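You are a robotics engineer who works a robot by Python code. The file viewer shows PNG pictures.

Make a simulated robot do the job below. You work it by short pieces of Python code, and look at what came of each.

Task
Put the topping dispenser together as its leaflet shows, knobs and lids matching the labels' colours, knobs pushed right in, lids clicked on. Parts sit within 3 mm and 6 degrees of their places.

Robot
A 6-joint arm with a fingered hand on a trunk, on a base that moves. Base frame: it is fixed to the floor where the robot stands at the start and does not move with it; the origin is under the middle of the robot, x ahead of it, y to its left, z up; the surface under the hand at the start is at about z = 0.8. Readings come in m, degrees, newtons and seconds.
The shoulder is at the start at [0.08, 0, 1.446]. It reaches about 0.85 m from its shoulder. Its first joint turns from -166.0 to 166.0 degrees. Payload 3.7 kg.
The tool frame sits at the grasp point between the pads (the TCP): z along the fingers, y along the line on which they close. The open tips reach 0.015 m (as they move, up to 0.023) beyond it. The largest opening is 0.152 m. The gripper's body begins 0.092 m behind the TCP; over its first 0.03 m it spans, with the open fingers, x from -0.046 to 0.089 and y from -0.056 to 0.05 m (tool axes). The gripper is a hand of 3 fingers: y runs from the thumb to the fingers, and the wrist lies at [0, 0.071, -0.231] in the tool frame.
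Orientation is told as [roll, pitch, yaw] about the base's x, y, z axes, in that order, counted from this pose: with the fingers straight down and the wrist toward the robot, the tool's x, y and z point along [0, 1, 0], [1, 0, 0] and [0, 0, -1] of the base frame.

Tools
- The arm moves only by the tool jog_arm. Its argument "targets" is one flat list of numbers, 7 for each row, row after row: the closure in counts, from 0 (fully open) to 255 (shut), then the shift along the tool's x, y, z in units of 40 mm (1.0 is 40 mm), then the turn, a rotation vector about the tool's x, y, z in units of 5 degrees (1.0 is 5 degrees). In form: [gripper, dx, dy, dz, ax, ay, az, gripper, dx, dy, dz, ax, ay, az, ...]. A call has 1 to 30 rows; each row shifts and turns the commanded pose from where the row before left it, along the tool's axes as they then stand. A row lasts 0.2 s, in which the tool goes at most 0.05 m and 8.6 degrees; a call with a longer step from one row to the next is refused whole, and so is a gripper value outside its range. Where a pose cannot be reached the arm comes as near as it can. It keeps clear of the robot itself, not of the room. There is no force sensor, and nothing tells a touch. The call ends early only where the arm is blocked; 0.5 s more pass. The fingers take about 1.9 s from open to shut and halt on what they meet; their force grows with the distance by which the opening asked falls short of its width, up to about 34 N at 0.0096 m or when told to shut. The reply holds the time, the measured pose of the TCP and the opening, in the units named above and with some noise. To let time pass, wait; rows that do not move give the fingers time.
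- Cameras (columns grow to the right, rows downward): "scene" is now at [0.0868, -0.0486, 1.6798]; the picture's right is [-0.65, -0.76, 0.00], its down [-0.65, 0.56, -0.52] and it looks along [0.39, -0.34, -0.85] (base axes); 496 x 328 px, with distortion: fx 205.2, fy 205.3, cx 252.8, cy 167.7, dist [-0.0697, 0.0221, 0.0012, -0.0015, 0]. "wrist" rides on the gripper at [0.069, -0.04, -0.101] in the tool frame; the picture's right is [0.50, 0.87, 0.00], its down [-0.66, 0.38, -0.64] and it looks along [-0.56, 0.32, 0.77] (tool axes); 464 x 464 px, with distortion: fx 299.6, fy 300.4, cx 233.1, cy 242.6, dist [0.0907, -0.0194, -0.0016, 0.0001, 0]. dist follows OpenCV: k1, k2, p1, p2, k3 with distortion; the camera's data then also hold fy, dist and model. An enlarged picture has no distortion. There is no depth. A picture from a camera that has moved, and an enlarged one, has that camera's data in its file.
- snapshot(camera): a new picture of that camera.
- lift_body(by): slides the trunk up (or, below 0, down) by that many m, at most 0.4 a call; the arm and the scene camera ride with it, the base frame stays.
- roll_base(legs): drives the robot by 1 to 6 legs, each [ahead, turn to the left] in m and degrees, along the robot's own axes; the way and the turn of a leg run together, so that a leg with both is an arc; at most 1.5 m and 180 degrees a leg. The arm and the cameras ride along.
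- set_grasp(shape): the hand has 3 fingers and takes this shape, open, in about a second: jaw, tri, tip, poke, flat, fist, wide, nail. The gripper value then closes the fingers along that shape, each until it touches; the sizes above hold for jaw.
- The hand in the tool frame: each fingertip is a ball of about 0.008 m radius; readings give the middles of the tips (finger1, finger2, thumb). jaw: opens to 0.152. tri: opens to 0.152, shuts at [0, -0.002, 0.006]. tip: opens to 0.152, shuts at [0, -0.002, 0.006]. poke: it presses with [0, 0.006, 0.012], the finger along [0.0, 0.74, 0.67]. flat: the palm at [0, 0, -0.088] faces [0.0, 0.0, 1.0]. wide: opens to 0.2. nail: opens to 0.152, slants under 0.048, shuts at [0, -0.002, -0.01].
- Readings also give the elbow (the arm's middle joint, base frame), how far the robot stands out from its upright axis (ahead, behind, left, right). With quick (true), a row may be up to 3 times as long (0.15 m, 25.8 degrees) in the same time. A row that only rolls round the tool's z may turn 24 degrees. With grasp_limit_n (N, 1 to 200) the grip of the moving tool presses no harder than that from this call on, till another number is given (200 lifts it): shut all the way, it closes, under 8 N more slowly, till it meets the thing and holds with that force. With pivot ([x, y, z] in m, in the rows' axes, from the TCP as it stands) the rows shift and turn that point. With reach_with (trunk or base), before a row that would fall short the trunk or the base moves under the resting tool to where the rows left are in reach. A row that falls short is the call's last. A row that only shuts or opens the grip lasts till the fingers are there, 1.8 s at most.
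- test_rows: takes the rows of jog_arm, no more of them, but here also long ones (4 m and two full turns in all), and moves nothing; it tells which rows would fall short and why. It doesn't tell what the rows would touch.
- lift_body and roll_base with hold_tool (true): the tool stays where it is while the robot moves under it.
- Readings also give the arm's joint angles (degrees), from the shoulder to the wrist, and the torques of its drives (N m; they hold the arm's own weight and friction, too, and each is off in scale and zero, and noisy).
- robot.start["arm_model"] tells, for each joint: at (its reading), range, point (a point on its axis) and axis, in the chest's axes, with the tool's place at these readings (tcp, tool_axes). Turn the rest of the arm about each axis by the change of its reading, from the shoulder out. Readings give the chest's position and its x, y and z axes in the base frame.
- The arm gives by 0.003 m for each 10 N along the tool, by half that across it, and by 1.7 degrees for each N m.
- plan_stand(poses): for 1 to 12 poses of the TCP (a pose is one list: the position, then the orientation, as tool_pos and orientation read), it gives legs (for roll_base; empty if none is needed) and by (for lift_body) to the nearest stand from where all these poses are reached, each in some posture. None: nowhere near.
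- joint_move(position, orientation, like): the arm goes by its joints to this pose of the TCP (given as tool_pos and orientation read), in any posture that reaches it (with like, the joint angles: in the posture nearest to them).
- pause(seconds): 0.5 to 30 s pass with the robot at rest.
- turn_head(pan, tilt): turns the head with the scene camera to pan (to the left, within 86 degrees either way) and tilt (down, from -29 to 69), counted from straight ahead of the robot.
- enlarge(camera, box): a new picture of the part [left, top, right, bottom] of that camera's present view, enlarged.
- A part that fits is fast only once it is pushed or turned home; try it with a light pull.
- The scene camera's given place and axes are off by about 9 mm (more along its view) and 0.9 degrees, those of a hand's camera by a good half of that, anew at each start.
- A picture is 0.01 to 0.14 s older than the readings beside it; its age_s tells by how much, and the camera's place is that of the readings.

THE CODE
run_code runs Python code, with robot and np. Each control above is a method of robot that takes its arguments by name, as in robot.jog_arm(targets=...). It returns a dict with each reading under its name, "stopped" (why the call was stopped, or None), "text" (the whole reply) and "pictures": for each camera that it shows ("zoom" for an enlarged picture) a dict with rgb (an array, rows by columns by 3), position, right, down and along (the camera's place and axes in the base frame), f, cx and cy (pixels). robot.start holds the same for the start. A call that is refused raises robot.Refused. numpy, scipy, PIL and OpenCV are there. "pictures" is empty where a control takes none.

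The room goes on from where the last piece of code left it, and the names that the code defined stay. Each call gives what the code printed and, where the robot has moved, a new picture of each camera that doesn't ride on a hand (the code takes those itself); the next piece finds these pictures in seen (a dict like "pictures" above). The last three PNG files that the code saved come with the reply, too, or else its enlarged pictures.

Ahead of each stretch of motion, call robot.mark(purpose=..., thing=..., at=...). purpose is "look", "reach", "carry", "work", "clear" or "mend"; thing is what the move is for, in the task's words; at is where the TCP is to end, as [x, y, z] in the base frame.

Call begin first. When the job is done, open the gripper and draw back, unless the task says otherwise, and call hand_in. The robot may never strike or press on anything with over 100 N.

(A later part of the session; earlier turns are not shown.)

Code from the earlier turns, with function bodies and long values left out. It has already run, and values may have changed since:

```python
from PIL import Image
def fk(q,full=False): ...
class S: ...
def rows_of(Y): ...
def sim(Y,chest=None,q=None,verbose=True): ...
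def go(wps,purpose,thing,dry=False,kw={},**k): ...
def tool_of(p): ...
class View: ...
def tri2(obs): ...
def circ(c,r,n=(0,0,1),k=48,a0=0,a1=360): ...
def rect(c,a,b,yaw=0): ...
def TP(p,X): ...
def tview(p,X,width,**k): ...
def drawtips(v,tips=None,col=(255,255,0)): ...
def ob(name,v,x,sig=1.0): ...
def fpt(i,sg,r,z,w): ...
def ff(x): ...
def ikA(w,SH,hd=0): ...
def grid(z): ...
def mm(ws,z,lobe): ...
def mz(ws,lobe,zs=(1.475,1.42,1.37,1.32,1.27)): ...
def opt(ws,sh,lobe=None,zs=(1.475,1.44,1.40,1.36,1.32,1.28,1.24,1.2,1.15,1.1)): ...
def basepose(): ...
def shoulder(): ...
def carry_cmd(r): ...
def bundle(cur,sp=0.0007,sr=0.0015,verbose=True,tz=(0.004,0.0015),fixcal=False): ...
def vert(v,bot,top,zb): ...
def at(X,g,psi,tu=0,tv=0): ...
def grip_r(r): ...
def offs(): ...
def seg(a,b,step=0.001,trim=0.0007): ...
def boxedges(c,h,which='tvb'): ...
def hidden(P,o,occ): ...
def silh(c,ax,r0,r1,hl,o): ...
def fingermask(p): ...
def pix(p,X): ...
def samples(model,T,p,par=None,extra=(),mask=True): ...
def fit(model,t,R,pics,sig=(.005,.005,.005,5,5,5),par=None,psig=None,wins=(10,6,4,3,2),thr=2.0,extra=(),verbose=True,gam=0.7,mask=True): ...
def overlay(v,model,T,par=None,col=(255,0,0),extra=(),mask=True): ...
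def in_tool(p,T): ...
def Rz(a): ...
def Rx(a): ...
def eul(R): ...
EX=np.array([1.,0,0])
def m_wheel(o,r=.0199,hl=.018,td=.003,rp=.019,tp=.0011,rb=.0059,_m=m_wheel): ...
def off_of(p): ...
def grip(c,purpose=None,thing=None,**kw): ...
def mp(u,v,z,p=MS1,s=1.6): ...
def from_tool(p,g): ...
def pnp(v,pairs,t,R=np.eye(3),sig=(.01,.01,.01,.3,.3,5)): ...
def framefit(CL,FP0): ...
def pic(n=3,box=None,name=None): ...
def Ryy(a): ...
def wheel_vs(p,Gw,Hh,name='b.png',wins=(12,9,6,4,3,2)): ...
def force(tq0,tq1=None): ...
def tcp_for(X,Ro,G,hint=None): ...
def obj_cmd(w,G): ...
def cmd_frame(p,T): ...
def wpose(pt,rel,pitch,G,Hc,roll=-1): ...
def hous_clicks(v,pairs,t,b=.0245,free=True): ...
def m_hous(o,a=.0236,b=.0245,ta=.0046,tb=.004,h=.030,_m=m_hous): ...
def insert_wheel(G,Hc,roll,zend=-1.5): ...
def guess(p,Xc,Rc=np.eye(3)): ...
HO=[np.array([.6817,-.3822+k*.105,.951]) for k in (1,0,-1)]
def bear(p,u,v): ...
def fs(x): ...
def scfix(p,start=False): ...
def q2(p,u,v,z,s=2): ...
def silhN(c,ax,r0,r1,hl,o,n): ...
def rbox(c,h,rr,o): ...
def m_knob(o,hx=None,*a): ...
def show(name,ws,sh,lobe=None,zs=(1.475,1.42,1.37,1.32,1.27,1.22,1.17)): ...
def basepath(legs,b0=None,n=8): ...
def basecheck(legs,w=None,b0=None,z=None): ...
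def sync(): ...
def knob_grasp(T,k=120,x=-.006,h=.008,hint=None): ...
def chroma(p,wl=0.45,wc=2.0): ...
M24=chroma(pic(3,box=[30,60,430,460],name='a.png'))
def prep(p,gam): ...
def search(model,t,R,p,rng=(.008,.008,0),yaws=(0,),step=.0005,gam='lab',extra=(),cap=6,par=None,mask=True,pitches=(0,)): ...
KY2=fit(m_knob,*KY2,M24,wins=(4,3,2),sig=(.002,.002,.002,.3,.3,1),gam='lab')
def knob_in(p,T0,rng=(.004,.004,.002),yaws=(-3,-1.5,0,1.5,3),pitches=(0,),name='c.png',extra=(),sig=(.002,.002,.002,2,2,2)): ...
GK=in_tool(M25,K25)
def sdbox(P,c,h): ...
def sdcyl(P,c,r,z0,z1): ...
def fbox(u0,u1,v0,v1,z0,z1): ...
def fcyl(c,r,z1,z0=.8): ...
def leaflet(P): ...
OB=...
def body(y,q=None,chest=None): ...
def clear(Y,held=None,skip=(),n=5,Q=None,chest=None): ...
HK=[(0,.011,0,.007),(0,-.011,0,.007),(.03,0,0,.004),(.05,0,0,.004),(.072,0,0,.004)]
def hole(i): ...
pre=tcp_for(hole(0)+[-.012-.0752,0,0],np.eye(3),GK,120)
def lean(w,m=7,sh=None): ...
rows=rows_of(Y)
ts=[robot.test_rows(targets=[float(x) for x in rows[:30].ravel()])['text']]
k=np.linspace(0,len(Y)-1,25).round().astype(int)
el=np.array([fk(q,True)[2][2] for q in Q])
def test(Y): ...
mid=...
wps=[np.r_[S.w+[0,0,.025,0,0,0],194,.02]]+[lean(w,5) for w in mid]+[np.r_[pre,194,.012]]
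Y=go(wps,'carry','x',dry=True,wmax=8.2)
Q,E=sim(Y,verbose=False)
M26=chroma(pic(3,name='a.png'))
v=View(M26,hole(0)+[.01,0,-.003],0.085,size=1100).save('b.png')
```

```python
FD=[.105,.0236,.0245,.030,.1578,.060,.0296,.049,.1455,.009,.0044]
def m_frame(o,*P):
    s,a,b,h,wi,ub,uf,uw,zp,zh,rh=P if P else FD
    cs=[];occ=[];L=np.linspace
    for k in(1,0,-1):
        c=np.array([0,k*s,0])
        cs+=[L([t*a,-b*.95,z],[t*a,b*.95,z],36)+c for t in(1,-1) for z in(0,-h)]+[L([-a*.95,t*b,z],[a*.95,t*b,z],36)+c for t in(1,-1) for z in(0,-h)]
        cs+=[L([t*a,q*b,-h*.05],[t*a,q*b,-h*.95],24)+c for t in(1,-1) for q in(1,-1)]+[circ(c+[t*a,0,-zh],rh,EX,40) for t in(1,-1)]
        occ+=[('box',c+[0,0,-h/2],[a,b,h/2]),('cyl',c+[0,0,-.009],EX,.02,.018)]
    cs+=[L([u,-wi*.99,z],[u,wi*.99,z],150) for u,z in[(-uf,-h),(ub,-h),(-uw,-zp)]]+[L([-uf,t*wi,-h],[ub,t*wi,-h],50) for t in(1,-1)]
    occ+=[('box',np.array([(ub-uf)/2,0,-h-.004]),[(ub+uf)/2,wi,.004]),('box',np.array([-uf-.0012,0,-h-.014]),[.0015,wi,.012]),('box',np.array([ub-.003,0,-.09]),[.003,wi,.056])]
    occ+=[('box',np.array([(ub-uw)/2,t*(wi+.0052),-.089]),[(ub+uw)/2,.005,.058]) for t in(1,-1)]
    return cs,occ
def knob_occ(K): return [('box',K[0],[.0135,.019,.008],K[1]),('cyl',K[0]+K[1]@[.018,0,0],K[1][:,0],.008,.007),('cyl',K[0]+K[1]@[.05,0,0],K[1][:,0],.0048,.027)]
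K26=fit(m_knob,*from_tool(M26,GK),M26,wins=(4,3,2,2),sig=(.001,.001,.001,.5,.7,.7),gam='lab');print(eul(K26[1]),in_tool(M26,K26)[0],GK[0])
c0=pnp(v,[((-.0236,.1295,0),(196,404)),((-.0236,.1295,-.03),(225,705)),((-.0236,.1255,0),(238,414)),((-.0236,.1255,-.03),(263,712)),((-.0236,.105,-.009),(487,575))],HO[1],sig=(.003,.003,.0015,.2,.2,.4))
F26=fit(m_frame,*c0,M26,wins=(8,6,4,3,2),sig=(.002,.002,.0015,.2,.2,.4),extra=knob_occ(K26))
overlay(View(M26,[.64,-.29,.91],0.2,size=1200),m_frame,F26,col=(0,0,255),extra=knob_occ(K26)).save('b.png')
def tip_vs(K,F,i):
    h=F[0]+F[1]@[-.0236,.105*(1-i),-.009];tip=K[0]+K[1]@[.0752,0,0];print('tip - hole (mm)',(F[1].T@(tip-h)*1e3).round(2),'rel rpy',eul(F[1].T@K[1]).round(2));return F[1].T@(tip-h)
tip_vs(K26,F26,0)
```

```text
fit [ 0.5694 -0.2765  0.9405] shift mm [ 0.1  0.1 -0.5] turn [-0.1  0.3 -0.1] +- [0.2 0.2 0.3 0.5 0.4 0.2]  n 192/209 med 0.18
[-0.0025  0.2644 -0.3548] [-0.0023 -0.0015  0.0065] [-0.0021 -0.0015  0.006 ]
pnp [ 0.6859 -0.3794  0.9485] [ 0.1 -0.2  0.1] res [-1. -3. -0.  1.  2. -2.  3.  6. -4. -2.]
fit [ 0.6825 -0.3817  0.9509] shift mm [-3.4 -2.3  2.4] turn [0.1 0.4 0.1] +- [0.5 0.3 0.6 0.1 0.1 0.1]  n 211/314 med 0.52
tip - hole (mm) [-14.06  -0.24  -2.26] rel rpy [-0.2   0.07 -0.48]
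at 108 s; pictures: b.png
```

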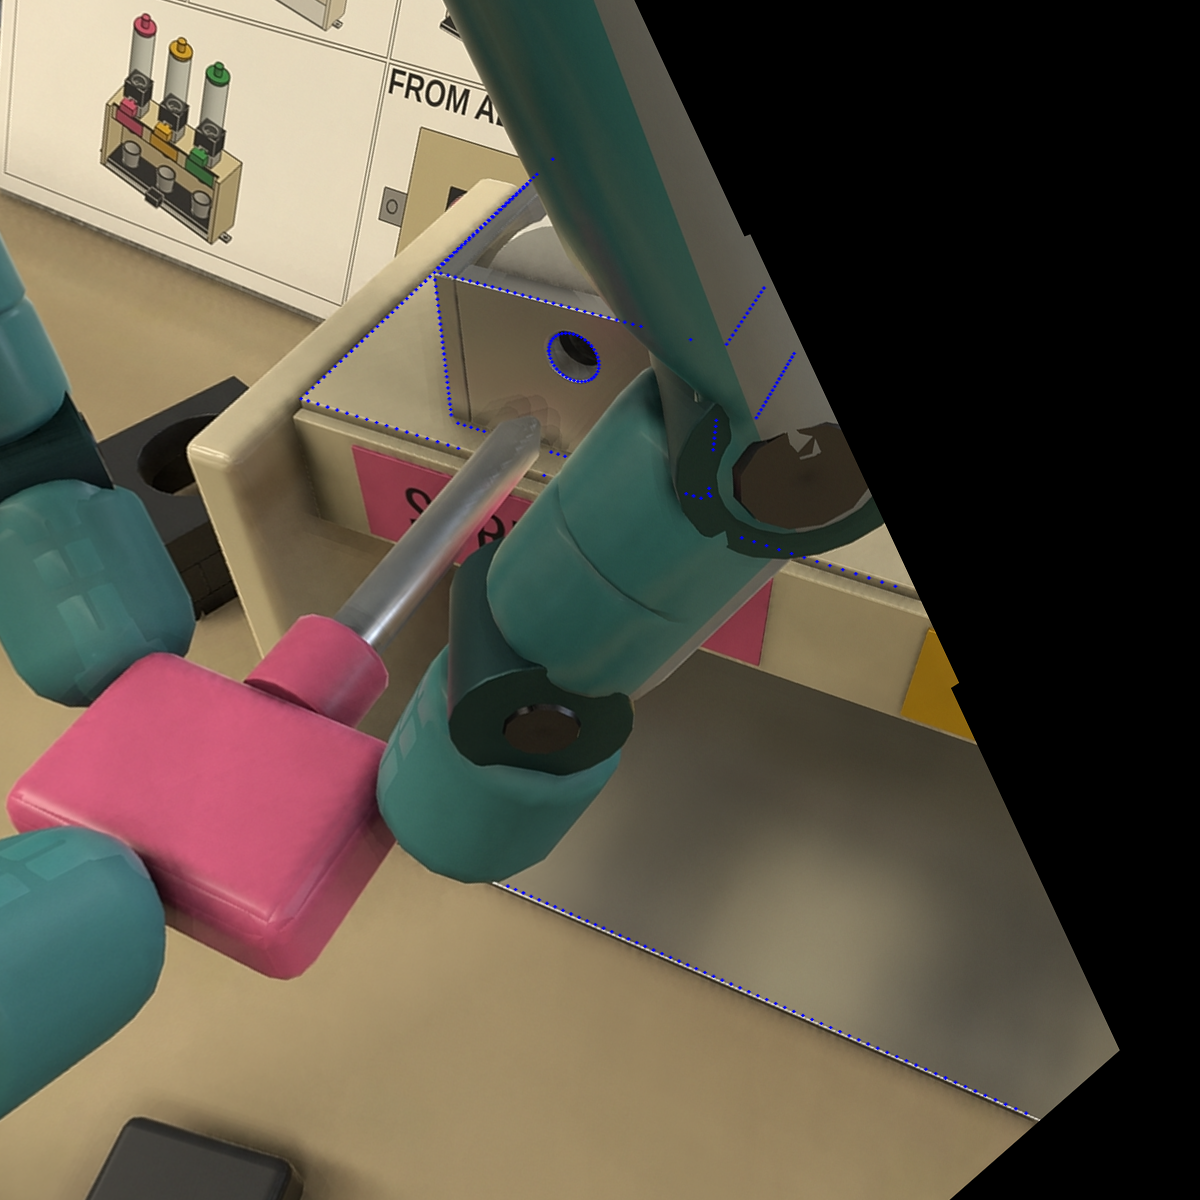

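```python
Fm=(F26[0]+.25*(c0[0]-F26[0]),F26[1])
Fc=cmd_frame(M26,Fm);GK=in_tool(M26,K26);print(Fc[0],eul(Fc[1]))
def kpose(i,depth,Fc,G,dv=0,dz=0,pitch=0,yaw=0,roll=0):
    """TCP pose that has the knob's tip 'depth' m inside housing i"""
    Ro=Fc[1]@Rz(yaw)@Ryy(pitch)@Rx(roll);tip=Fc[0]+Fc[1]@[-.0236+depth,.105*(1-i)+dv,-.009+dz]
    return tcp_for(tip-Ro@[.0752,0,0],Ro,G)
tq0=S.r['joint torques']
r=go([np.r_[kpose(0,-.005,Fc,GK),194,.006],np.r_[kpose(0,.010,Fc,GK),194,.004]],'carry','pink knob',blend=0.4,wmax=1);print('F',force(tq0))
M27=chroma(pic(3,box=[40,100,340,400]))
def kcheck(p,G,Fc,i,name='b.png'):
    F0=guess(p,*Fc);K0=from_tool(p,G)
    hs=[('box',F0[0]+F0[1]@[0,.105*(1-i),-.015],[.0245,.0245,.016],F0[1])]
    K=knob_in(p,K0,rng=(.004,.0015,.0015),yaws=(-2,-1,0,1,2),pitches=(-2,0,2),name=None,extra=hs,sig=(.002,.001,.001,1,1,1))
    F=fit(m_frame,*F0,p,wins=(8,6,4,3,2),sig=(.0015,.0015,.001,.2,.2,.3),extra=knob_occ(K))
    d=tip_vs(K,F,i);c=K[0]+K[1]@[.0238,0,0]-(F[0]+F[1]@[-.0236,.105*(1-i),-.009]);print('collar - face',(F[1].T@c*1e3).round(2))
    overlay(overlay(View(p,K[0]+K[1]@[.025,0,0],0.11,size=1100),m_knob,K,extra=hs),m_frame,F,col=(0,0,255),extra=knob_occ(K)).save(name);return K,F
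K27,F27=kcheck(M27,GK,Fc,0)
```

```text
[ 0.6854 -0.3812  0.9514] [0.1055 0.2272 0.3374]
rows 7 ikerr 0.0000 margins [ 97.  58.  31. 122.   9.  70.] maxstep [1. 1. 1. 0. 0. 1.] elbow minz 1.13 qend [ -64.   -5.  114.  -42. -104. -102.]
cmd [  0.5932  -0.2765   0.9494 119.9657  -0.0808  -0.5619] meas-cmd mm/deg [-1.   1.2  2.2 -0.2 -0.2 -0.1] width 0.0402 q [ -64.4   -5.1  113.9  -42.1 -105.1 -102.2] 
tips [[0.0157, 0.0089, 0.0009], [-0.0248, 0.0132, 0.0058], [0.0003, -0.0277, 0.0063]] chest [ 0.2655 -0.3005  1.4734] tq [0.83, 3.98, 1.52, 6.23, -0.8, 0.25, 0.02] out [0.326, 0.268, 0.304, 0.304]
F [-0.6  0.1 -1.4]
fit [ 0.5941 -0.2761  0.9452] shift mm [-0.1 -0.5  0.6] turn [ 0.1 -0.3  0.2] +- [0.1 0.2 0.3 0.6 0.5 0.3]  n 180/192 med 0.18
rpy [0.0582 0.1638 0.3003] in hand [-0.0024 -0.0014  0.0067]
fit [ 0.6825 -0.3808  0.9533] shift mm [-0.5  0.2 -0.4] turn [-0.1 -0.1  0. ] +- [0.5 0.3 0.5 0.1 0.1 0.1]  n 175/237 med 0.33
tip - hole (mm) [10.63  0.21  0.82] rel rpy [ 0.18 -0.17  0.17]
collar - face [-40.77   0.05   0.67]
at 110 s; pictures: scene, b.png
```

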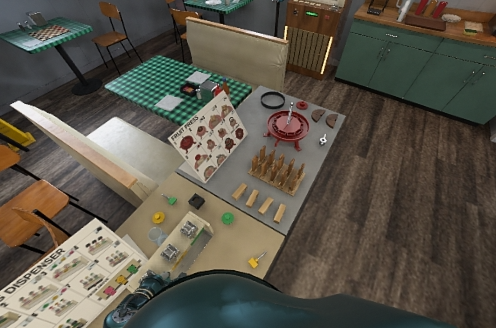

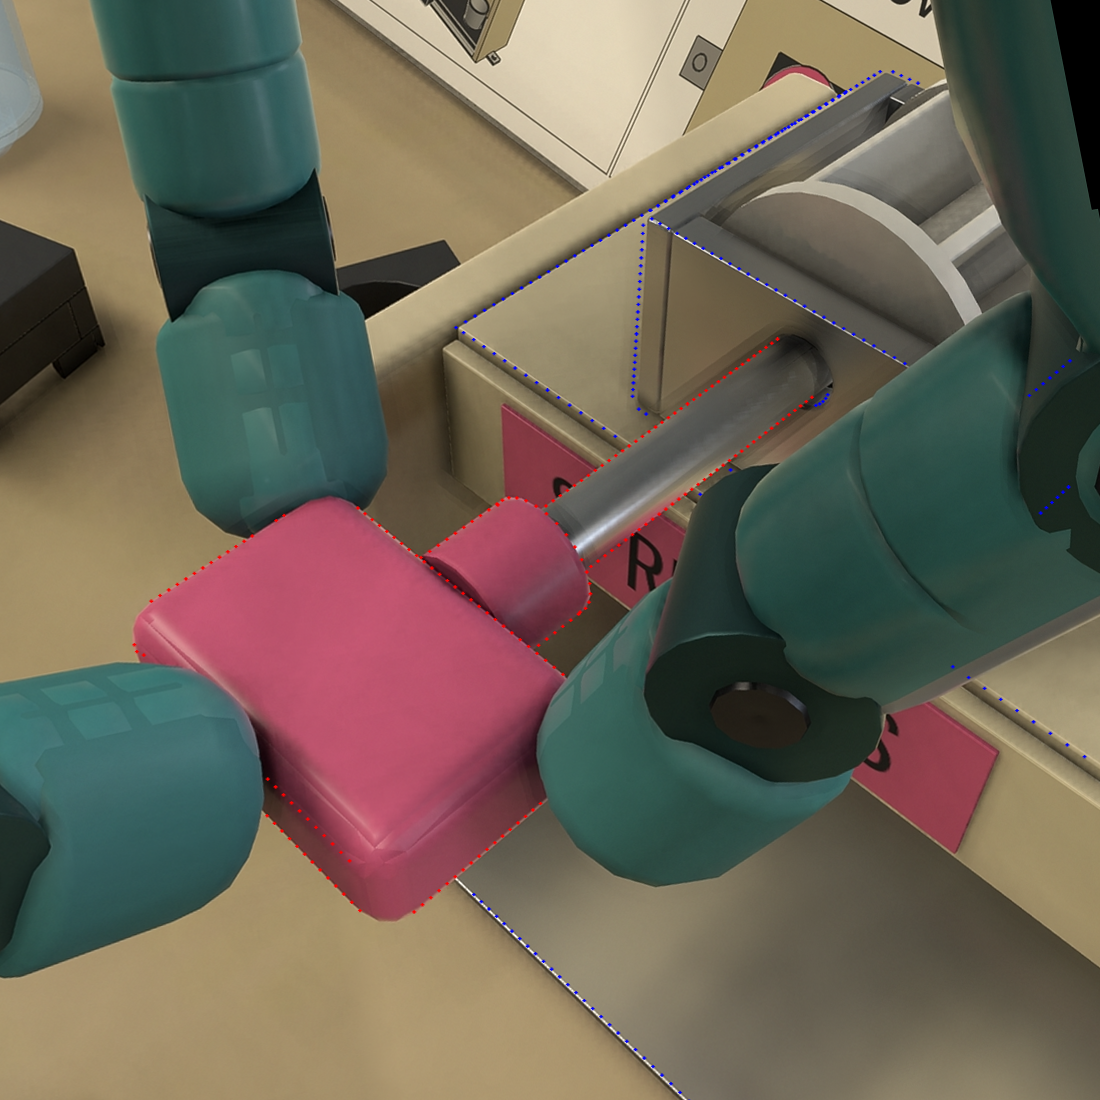

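```python
Fc=cmd_frame(M27,F27);GK=in_tool(M27,K27)
A=kpose(0,.030,Fc,GK,dz=.0002);B=kpose(0,.0485,Fc,GK,dz=.0002);A[3:]=B[3:]=S.w[3:]
r=go([np.r_[A,194,.007],np.r_[B,194,.005]],'carry','pink knob',blend=0.4,wmax=1);print('F',force(tq0))
M28=chroma(pic(3,box=[40,100,340,400]))
K28,F28=kcheck(M28,GK,Fc,0)
```

```text
rows 8 ikerr 0.0000 margins [100.  61.  34. 122.  11.  68.] maxstep [1. 1. 1. 0. 0. 0.] elbow minz 1.13 qend [ -60.    0.  108.  -41. -102. -104.]
cmd [  0.6311  -0.2762   0.949  119.9657  -0.0808  -0.5619] meas-cmd mm/deg [-0.9  1.3  1.3 -0.2 -0.2 -0.1] width 0.0395 q [ -60.7    0.5  107.6  -41.5 -102.2 -104.5] 
tips [[0.0147, 0.007, 0.0024], [-0.0248, 0.0132, 0.0058], [0.0003, -0.0277, 0.0063]] chest [ 0.2654 -0.3007  1.4734] tq [-0.05, 5.48, 1.81, 5.76, -0.64, 0.52, 0.19] out [0.358, 0.268, 0.318, 0.304]
F [-1.9 -1.6 -0.4]
fit [ 0.6334 -0.2763  0.9441] shift mm [-0.2 -0.3  0.6] turn [0.2 0.6 0.2] +- [0.1 0.2 0.3 0.7 0.5 0.4]  n 106/119 med 0.28
rpy [ 0.2752 -1.1895  0.4886] in hand [-0.0022 -0.0018  0.0069]
fit [ 0.6832 -0.3813  0.9534] shift mm [-0.7 -0.4  0.5] turn [ 0.1 -0.1 -0.1] +- [0.3 0.2 0.4 0.1 0.1 0.1]  n 154/231 med 0.19
tip - hole (mm) [49.06  0.61  1.33] rel rpy [ 0.27 -1.45  0.46]
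collar - face [-2.32  0.2   0.02]
at 112 s; pictures: scene, b.png
```

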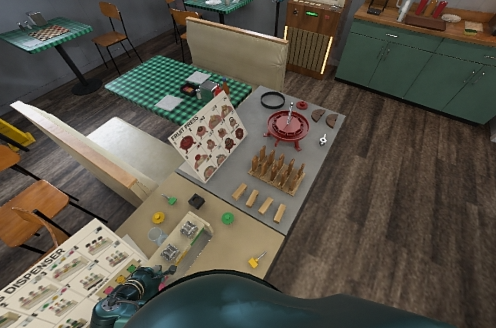

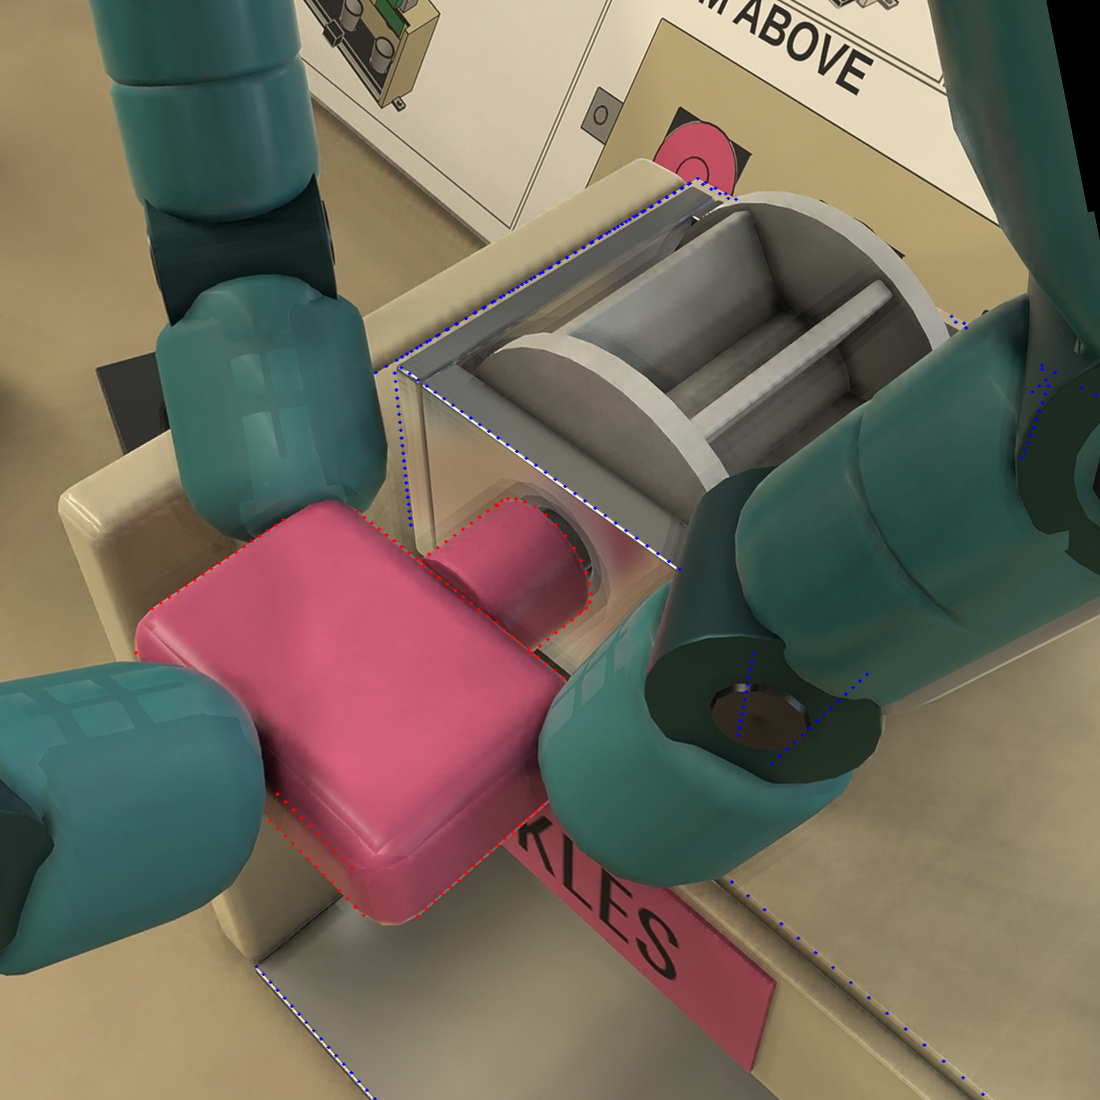

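```python
tq0=S.r['joint torques'];w_in=S.w.copy()
r=go([np.r_[S.w+[.0055,0,0,0,0,0],194,.002]],'work','pink knob',blend=0.3);print('F',force(tq0))
M29=chroma(pic(3,box=[40,100,340,400]))
K29,F29=kcheck(M29,GK,Fc,0)
```

```text
rows 4 ikerr 0.0000 margins [104.  66.  40. 123.  13.  67.] maxstep [0. 0. 0. 0. 0. 0.] elbow minz 1.13 qend [ -60.    1.  107.  -41. -101. -105.]
cmd [  0.6366  -0.2762   0.949  119.9657  -0.0808  -0.5619] meas-cmd mm/deg [-3.   1.3  0.2 -0.2 -0.4 -0.3] width 0.0396 q [ -60.4    1.1  106.7  -41.4 -102.  -104.7] 
tips [[0.015, 0.0091, 0.001], [-0.0248, 0.0132, 0.0058], [0.0003, -0.0277, 0.0063]] chest [ 0.2644 -0.3026  1.4743] tq [0.27, 6.33, 1.74, 6.75, -0.7, 2.0, 0.37] out [0.36, 0.268, 0.32, 0.304]
F [-4.   0.3  0.5]
fit [ 0.6352 -0.2766  0.9433] shift mm [-0.1 -0.4  0.3] turn [ 0.4 -0.5 -0.2] +- [0.2 0.2 0.4 0.7 0.9 0.4]  n 69/98 med 0.38
rpy [0.3497 1.8541 1.1208] in hand [-0.0016 -0.0016  0.0065]
fit [ 0.6802 -0.3814  0.9521] shift mm [-0.8 -0.5  0.2] turn [-0.  -0.1 -0. ] +- [0.3 0.3 0.4 0.1 0.1 0.2]  n 99/188 med 0.38
tip - hole (mm) [54.15  1.24 -1.52] rel rpy [0.58 1.39 0.95]
collar - face [ 2.77  0.39 -0.28]
at 113 s; pictures: scene, b.png
```

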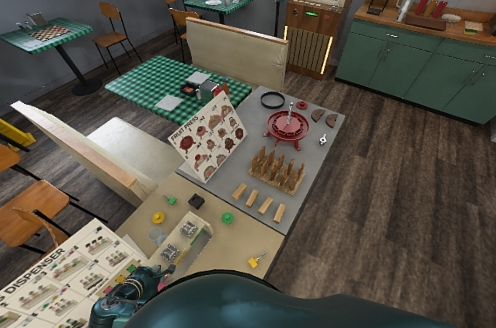

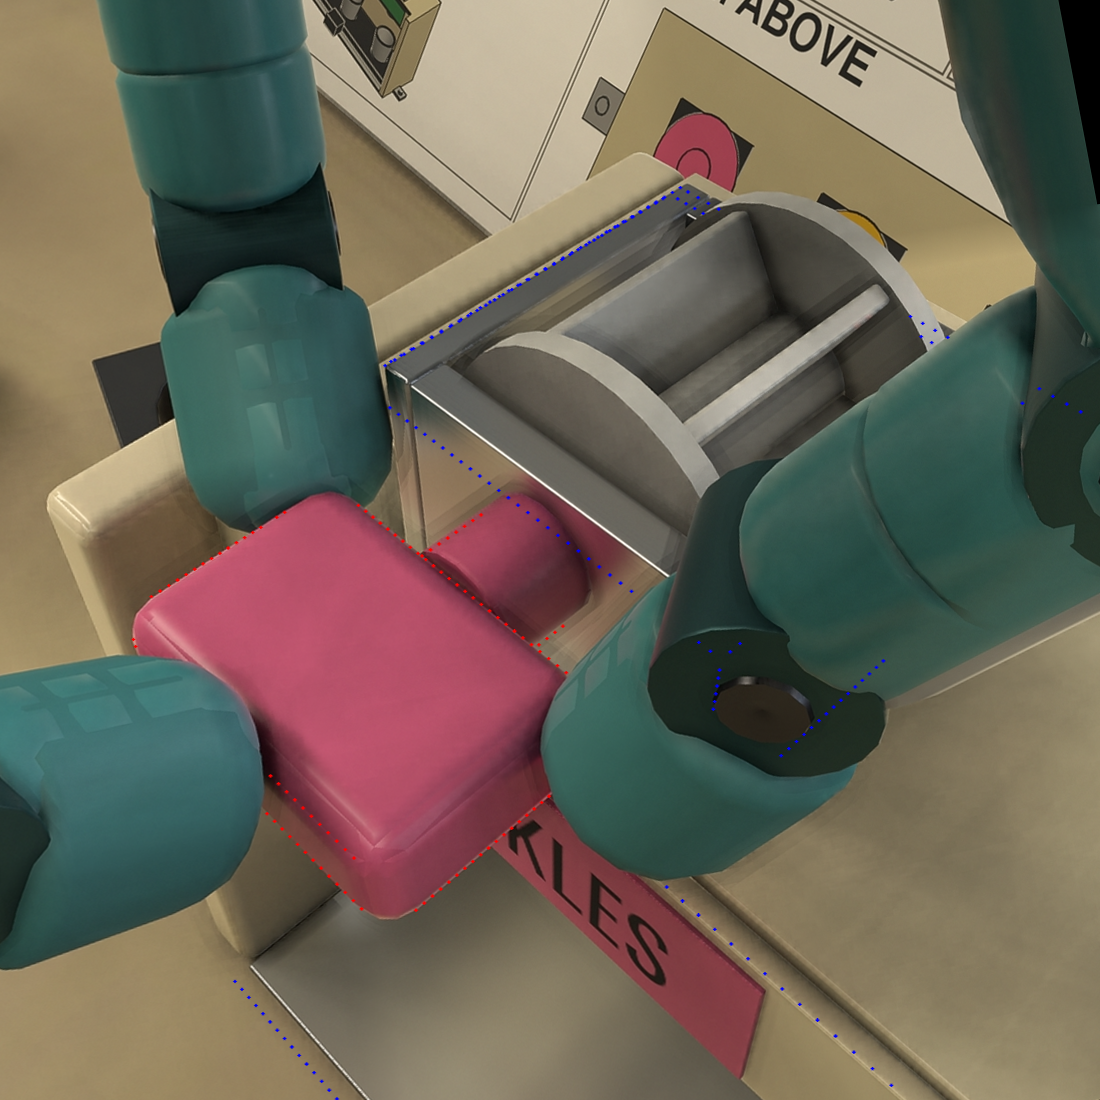

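```python
r=go([np.r_[w_in+[-.0005,0,0,0,0,0],194,.003]],'work','pink knob',blend=0.3);print('F',force(tq0))
M30=chroma(pic(2,box=[90,130,290,330]))
ims=[tview(p,GK[0]+GK[1]@[.022,0,0],0.05,size=600).im for p in (M28,M29,M30)]
Image.fromarray(np.hstack(ims)).save('a.png')
```

```text
rows 3 ikerr 0.0000 margins [103.  66.  40. 123.  13.  68.] maxstep [0. 0. 0. 0. 0. 0.] elbow minz 1.13 qend [ -61.    0.  107.  -41. -102. -104.]
cmd [  0.6306  -0.2762   0.949  119.9657  -0.0808  -0.5619] meas-cmd mm/deg [ 1.7  1.7  1.1 -0.3  0.1  0.1] width 0.0402 q [ -60.8    0.5  107.5  -41.6 -102.  -104.1] 
tips [[0.0151, 0.0082, 0.0013], [-0.0248, 0.0132, 0.0058], [0.0003, -0.0277, 0.0063]] chest [ 0.2661 -0.3026  1.4737] tq [0.56, 3.34, 1.57, 5.55, -0.15, 0.04, -0.14] out [0.359, 0.268, 0.318, 0.304]
F [3.2 0.6 0.2]
at 115 s; pictures: scene, a.png
```

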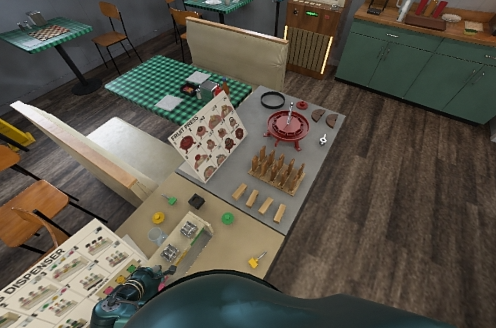

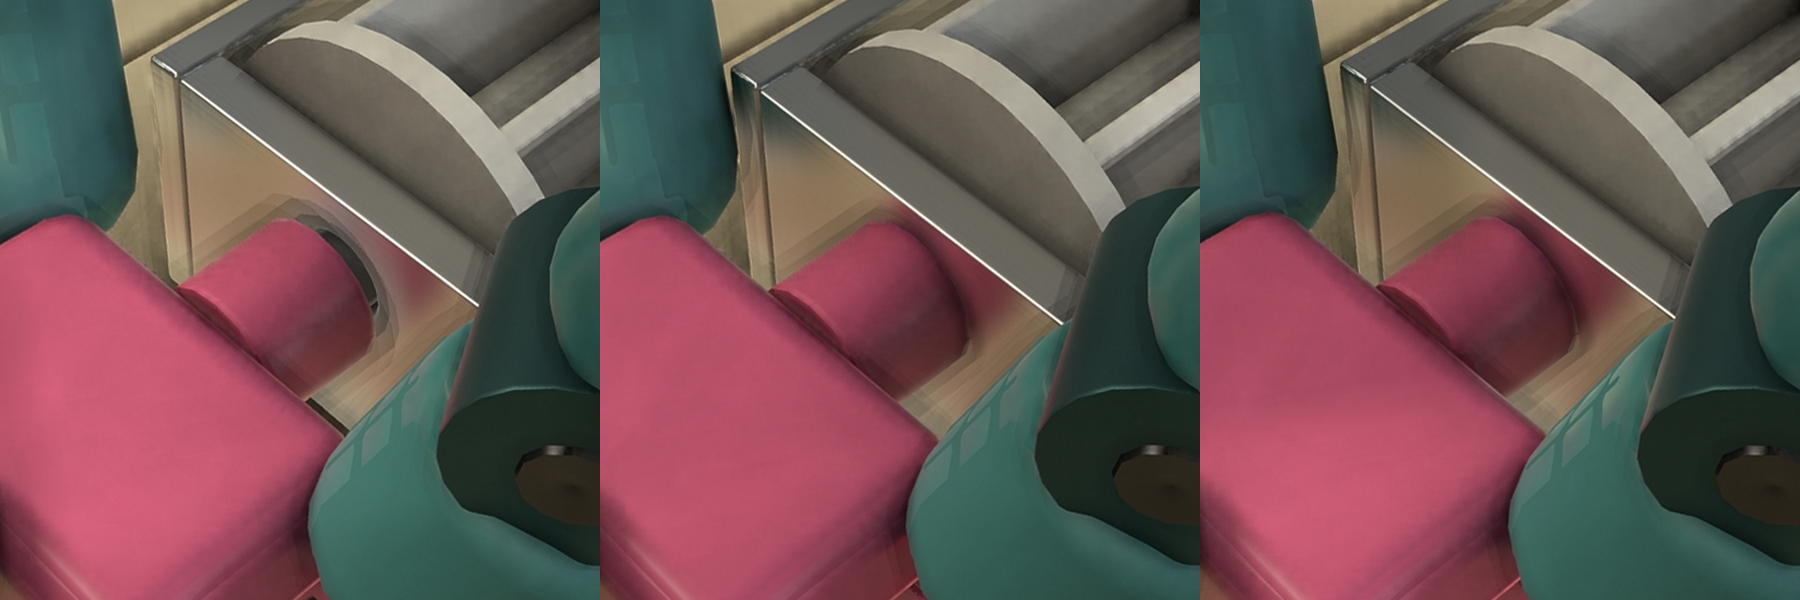

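```python
r=grip(165,'clear','pink knob')
_sim=sim
def sim(Y,chest=None,q=None,verbose=True):
    Q,E=_sim(Y,chest,q,verbose)
    if verbose: print('elbow x min %.3f'%min(fk(q_,True)[2][2][0] for q_ in Q))
    return Q,E
OB['k0']=fbox(.622,.658,HO[0][1]-.018,HO[0][1]+.018,.935,.949)
KYc=cmd_frame(M24,KY2);print(KYc[0],eul(KYc[1]))
g=knob_grasp(KYc,x=-.003,h=.0072,hint=10);print(g)
for dz in (0,.03,.05):
    q,m=ikA(g+[0,0,dz,0,0,0],shoulder()[None],basepose()[2]);print(q.round(),m,fk(q[0],True)[2][2])
```

```text
cmd [  0.6306  -0.2762   0.949  119.9657  -0.0808  -0.5619] meas-cmd mm/deg [ 0.8  2.1 -0.5 -0.1 -0.1  0. ] width 0.0533 q [ -60.8    0.4  107.5  -41.5 -102.1 -104.3] 
tips [[0.0291, 0.0172, 0.0059], [-0.0307, 0.0171, 0.0061], [-0.0002, -0.0349, 0.0059]] chest [ 0.2667 -0.3005  1.4739] tq [0.05, 5.34, 1.76, 6.13, -0.78, 0.38, 0.05] out [0.361, 0.268, 0.318, 0.304]
[ 0.4205 -0.533   0.8098] [  -0.0341    0.2455 -109.5713]
[ 0.4215 -0.5302  0.817  10.4287  0.      0.    ]
[[  14.   -9.   -0.   88.  -34. -101.  -58.]] [13.9895] [ 0.0636  0.0039 -0.3426]
[[  14.  -10.   -0.   96.  -35. -107.  -62.]] [8.4958] [ 0.0558  0.0058 -0.3421]
[[  14.  -11.   -0.  101.  -35. -110.  -64.]] [4.9377] [ 0.0526  0.0066 -0.3419]
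at 116 s; pictures: scene
```

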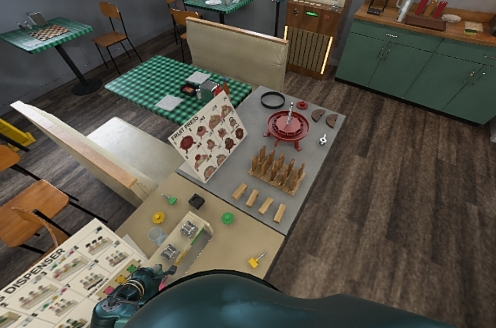

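```python
wps=[np.r_[S.w+[-.004,0,.028,0,1,0],160,.02]]+[lean(w,5) for w in [[0.565,-0.33,0.965,105,0,0,150],[0.50,-0.42,0.91,70,0,0,148],[0.45,-0.49,0.875,35,0,0,145]]]+[np.r_[g+[0,0,.033,0,0,0],145,.02]]
Y=go(wps,'reach','x',dry=True);clear(Y[3:],n=6)
if test(Y):
    r=go(wps,'reach','yellow knob')
    M31=chroma(pic(3,box=[30,60,430,460],name='a.png'))
    K31=search(m_knob,*guess(M31,*KYc),M31,(.007,.007,0),np.arange(-2,2.1,.5))
    K31=fit(m_knob,*K31,M31,wins=(4,3,3,2,2),sig=(.002,.002,.002,.3,.3,1),gam='lab');print(eul(K31[1]),cmd_frame(M31,K31)[0]-KYc[0])
    overlay(View(M31,K31[0]+K31[1]@[.03,0,0],0.12),m_knob,K31).save('b.png')
```

```text
rows 19 ikerr 0.0000 margins [103.  48.  25. 121.   5.  66.] maxstep [6. 4. 4. 1. 3. 4.] elbow minz 1.13 qend [  14.  -10.   97.  -35. -107.  -62.]
elbow x min 0.012
clear: ['k0/finger 8@0', 'h0/finger 15@0', 'h1/finger 29@0', 'table/finger 30@16', 'top/finger 39@0', 'wallL/finger 47@0']
every row is in reach
rows 19 ikerr 0.0000 margins [103.  48.  25. 121.   5.  66.] maxstep [6. 4. 4. 1. 3. 4.] elbow minz 1.13 qend [  14.  -10.   97.  -35. -107.  -62.]
elbow x min 0.012
cmd [ 0.4215 -0.5302  0.85   10.4287  0.      0.    ] meas-cmd mm/deg [ 1.   0.1  1.1  0.  -0.1  0.2] width 0.0641 q [  13.1  -10.    96.8  -34.7 -107.7  -62.2] 
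tips [[0.0352, 0.0199, 0.0061], [-0.0354, 0.0201, 0.0063], [0.0004, -0.0414, 0.0064]] chest [ 0.2668 -0.3008  1.4739] tq [-0.05, 2.35, 1.85, 5.42, -0.78, -0.16, 0.01] out [0.362, 0.268, 0.304, 0.304]
fit [ 0.4166 -0.5307  0.8118] shift mm [-0.8  0.9  2. ] turn [-0.  -0.1  0.4] +- [0.1 0.2 0.4 0.3 0.3 0.2]  n 226/281 med 0.17
[  -0.1154    0.4571 -109.5351] [-0.0033  0.0019  0.002 ]
at 120 s; pictures: scene, a.png, b.png
```

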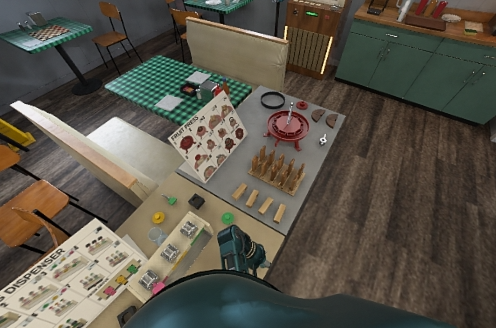

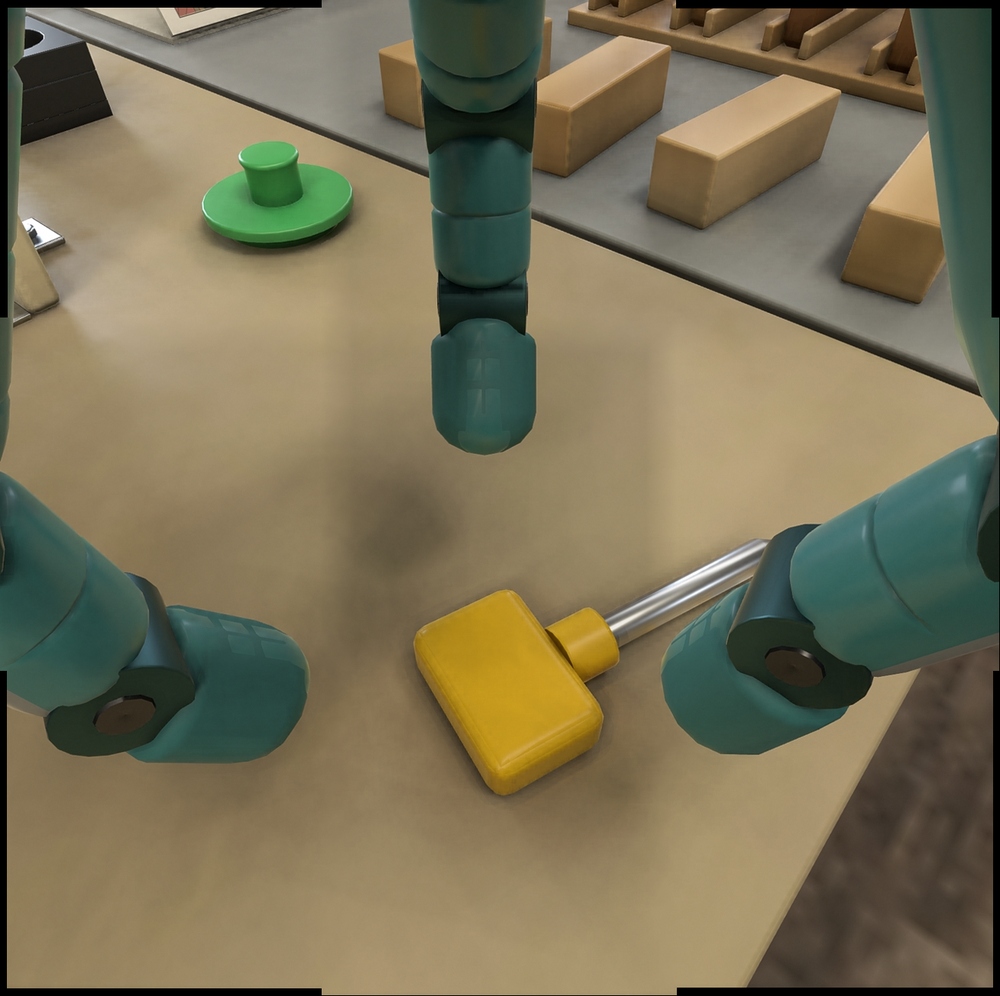

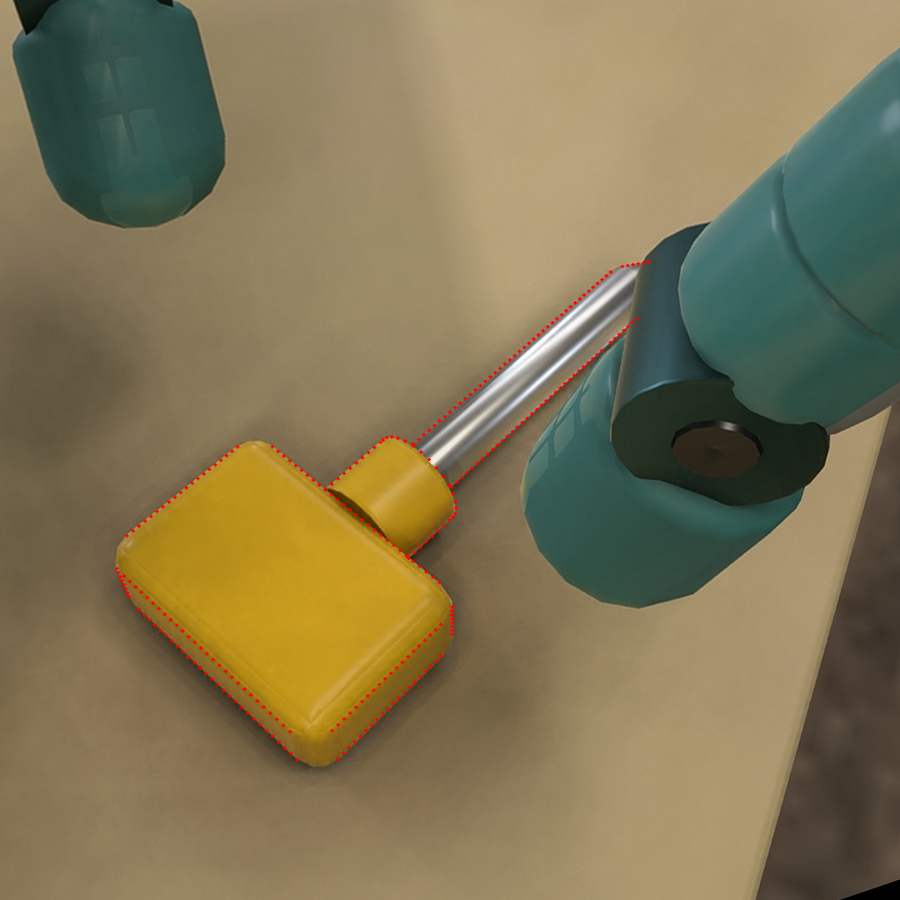

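```python
def pick_knob(Kc,thing):
    g=knob_grasp(Kc,x=-.003,h=.0068)
    go([np.r_[g+[0,0,.015,0,0,0],148,0.018],np.r_[g,152,0.012]],'reach',thing,blend=0.5)
    grip(194,grasp_limit_n=10)
    p=chroma(pic(3,box=[90,60,410,380]))
    K=knob_in(p,guess(p,*Kc),sig=(.002,.002,.002,.7,.7,2));return in_tool(p,K),K
GK,K32=pick_knob(cmd_frame(M31,K31),'yellow knob')
pre=kpose(1,-.012,Fc,GK);print(pre)
wps=[np.r_[S.w+[0,0,.025,0,0,0],194,.02]]+[lean(w,5) for w in [[0.455,-0.49,0.875,35,0,0,194],[0.49,-0.44,0.91,70,0,0,194],[0.535,-0.39,0.945,108,0,0,194]]]+[np.r_[pre,194,.012]]
Y=go(wps,'carry','x',dry=True);clear(Y[3:],(GK,HK),n=6)
if abs(S.r['gripper_width']-.04)<.003 and test(Y):
    r=go(wps,'carry','yellow knob')
    M33=chroma(pic(3,box=[0,60,400,460]))
    K33=fit(m_knob,*from_tool(M33,GK),M33,wins=(5,4,3,2,2),sig=(.001,.001,.001,.5,.7,.7),gam='lab');print(eul(K33[1]),in_tool(M33,K33)[0],GK[0])
    F33=search(m_frame,*guess(M33,*Fc),M33,(.003,.003,.002),extra=knob_occ(K33),step=.0007)
    F33=fit(m_frame,*F33,M33,wins=(5,4,3,2),sig=(.002,.002,.0015,.2,.2,.4),extra=knob_occ(K33));tip_vs(K33,F33,1)
    overlay(overlay(View(M33,[.63,-.37,.92],0.2,size=1200),m_frame,F33,col=(0,0,255),extra=knob_occ(K33)),m_knob,K33).save('b.png')
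```

```text
rows 4 ikerr 0.0000 margins [150.  56.  52. 129.   9. 111.] maxstep [0. 0. 3. 0. 2. 1.] elbow minz 1.13 qend [  14.   -9.   89.  -34. -101.  -58.]
elbow x min 0.055
cmd [ 0.4182 -0.5283  0.8186 10.334   0.      0.    ] meas-cmd mm/deg [-0.8  1.1  0.9 -0.2 -0.3  0. ] width 0.0616 q [  13.5   -9.4   89.1  -33.7 -101.8  -58.2] 
tips [[0.0339, 0.02, 0.0065], [-0.0338, 0.02, 0.0062], [-0.0003, -0.039, 0.0055]] chest [ 0.2666 -0.3006  1.4739] tq [0.32, 2.13, 1.76, 5.47, -0.64, -0.16, 0.08] out [0.356, 0.268, 0.304, 0.304]
cmd [ 0.4182 -0.5283  0.8186 10.334   0.      0.    ] meas-cmd mm/deg [-0.9  1.3  0.9 -0.3 -0.3  0. ] width 0.0411 q [  13.5   -9.4   89.2  -33.8 -101.9  -58.2] 
tips [[0.016, 0.0088, 0.0024], [-0.025, 0.0137, 0.0046], [0.0002, -0.0281, 0.0055]] chest [ 0.2666 -0.3006  1.4739] tq [0.27, 2.3, 1.53, 5.59, -0.71, -0.23, 0.01] out [0.356, 0.268, 0.304, 0.304]
fit [ 0.4153 -0.5287  0.8134] shift mm [-0.2  0.5  0.5] turn [-0.2 -0.4  0.3] +- [0.2 0.2 0.3 0.3 0.5 0.2]  n 157/219 med 0.32
rpy [   0.2518    0.2368 -107.9298] in hand [-0.0006 -0.0011  0.0069]
[  0.573   -0.381    0.9491 118.5356   0.0724  -0.4312]
rows 20 ikerr 0.0000 margins [122.  46.  23. 123.   9.  55.] maxstep [5. 1. 4. 1. 2. 4.] elbow minz 1.13 qend [ -42.  -15.  122.  -37.  -90. -117.]
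elbow x min 0.007
clear: ['h1/held 8@17', 'top/held 16@17', 'table/finger 30@0', 'table/held 31@0', 'k0/finger 42@17', 'h0/finger 51@17']
every row is in reach
rows 20 ikerr 0.0000 margins [122.  46.  23. 123.   9.  55.] maxstep [5. 1. 4. 1. 2. 4.] elbow minz 1.13 qend [ -42.  -15.  122.  -37.  -90. -117.]
elbow x min 0.007
cmd [  0.573   -0.381    0.9491 118.5356   0.0724  -0.4312] meas-cmd mm/deg [ 2.   1.3 -0.3  0.2 -0.4 -0.1] width 0.0399 q [ -41.9  -14.1  121.6  -37.3  -90.9 -117.1] 
tips [[0.0159, 0.0087, 0.0028], [-0.0249, 0.0137, 0.0061], [0.0002, -0.0281, 0.0055]] chest [ 0.2667 -0.3006  1.4739] tq [0.57, 1.35, 1.82, 6.64, -0.68, 0.51, 0.01] out [0.368, 0.268, 0.304, 0.304]
fit [ 0.5736 -0.3818  0.9407] shift mm [ 0.2  0.  -0.5] turn [-0.  -0.6  0.4] +- [0.2 0.2 0.3 0.5 0.5 0.3]  n 189/216 med 0.28
[-0.0669 -0.1755  0.8935] [-0.0007 -0.0012  0.0074] [-0.0006 -0.0011  0.0069]
fit [ 0.6825 -0.3814  0.9508] shift mm [ 0.5  0.3 -0. ] turn [ 0.1  0.1 -0.3] +- [0.3 0.2 0.3 0.1 0.1 0.1]  n 385/566 med 0.42
tip - hole (mm) [-9.99  0.89 -1.14] rel rpy [-0.09 -0.75  0.66]
at 127 s; pictures: scene, c.png, b.png
```

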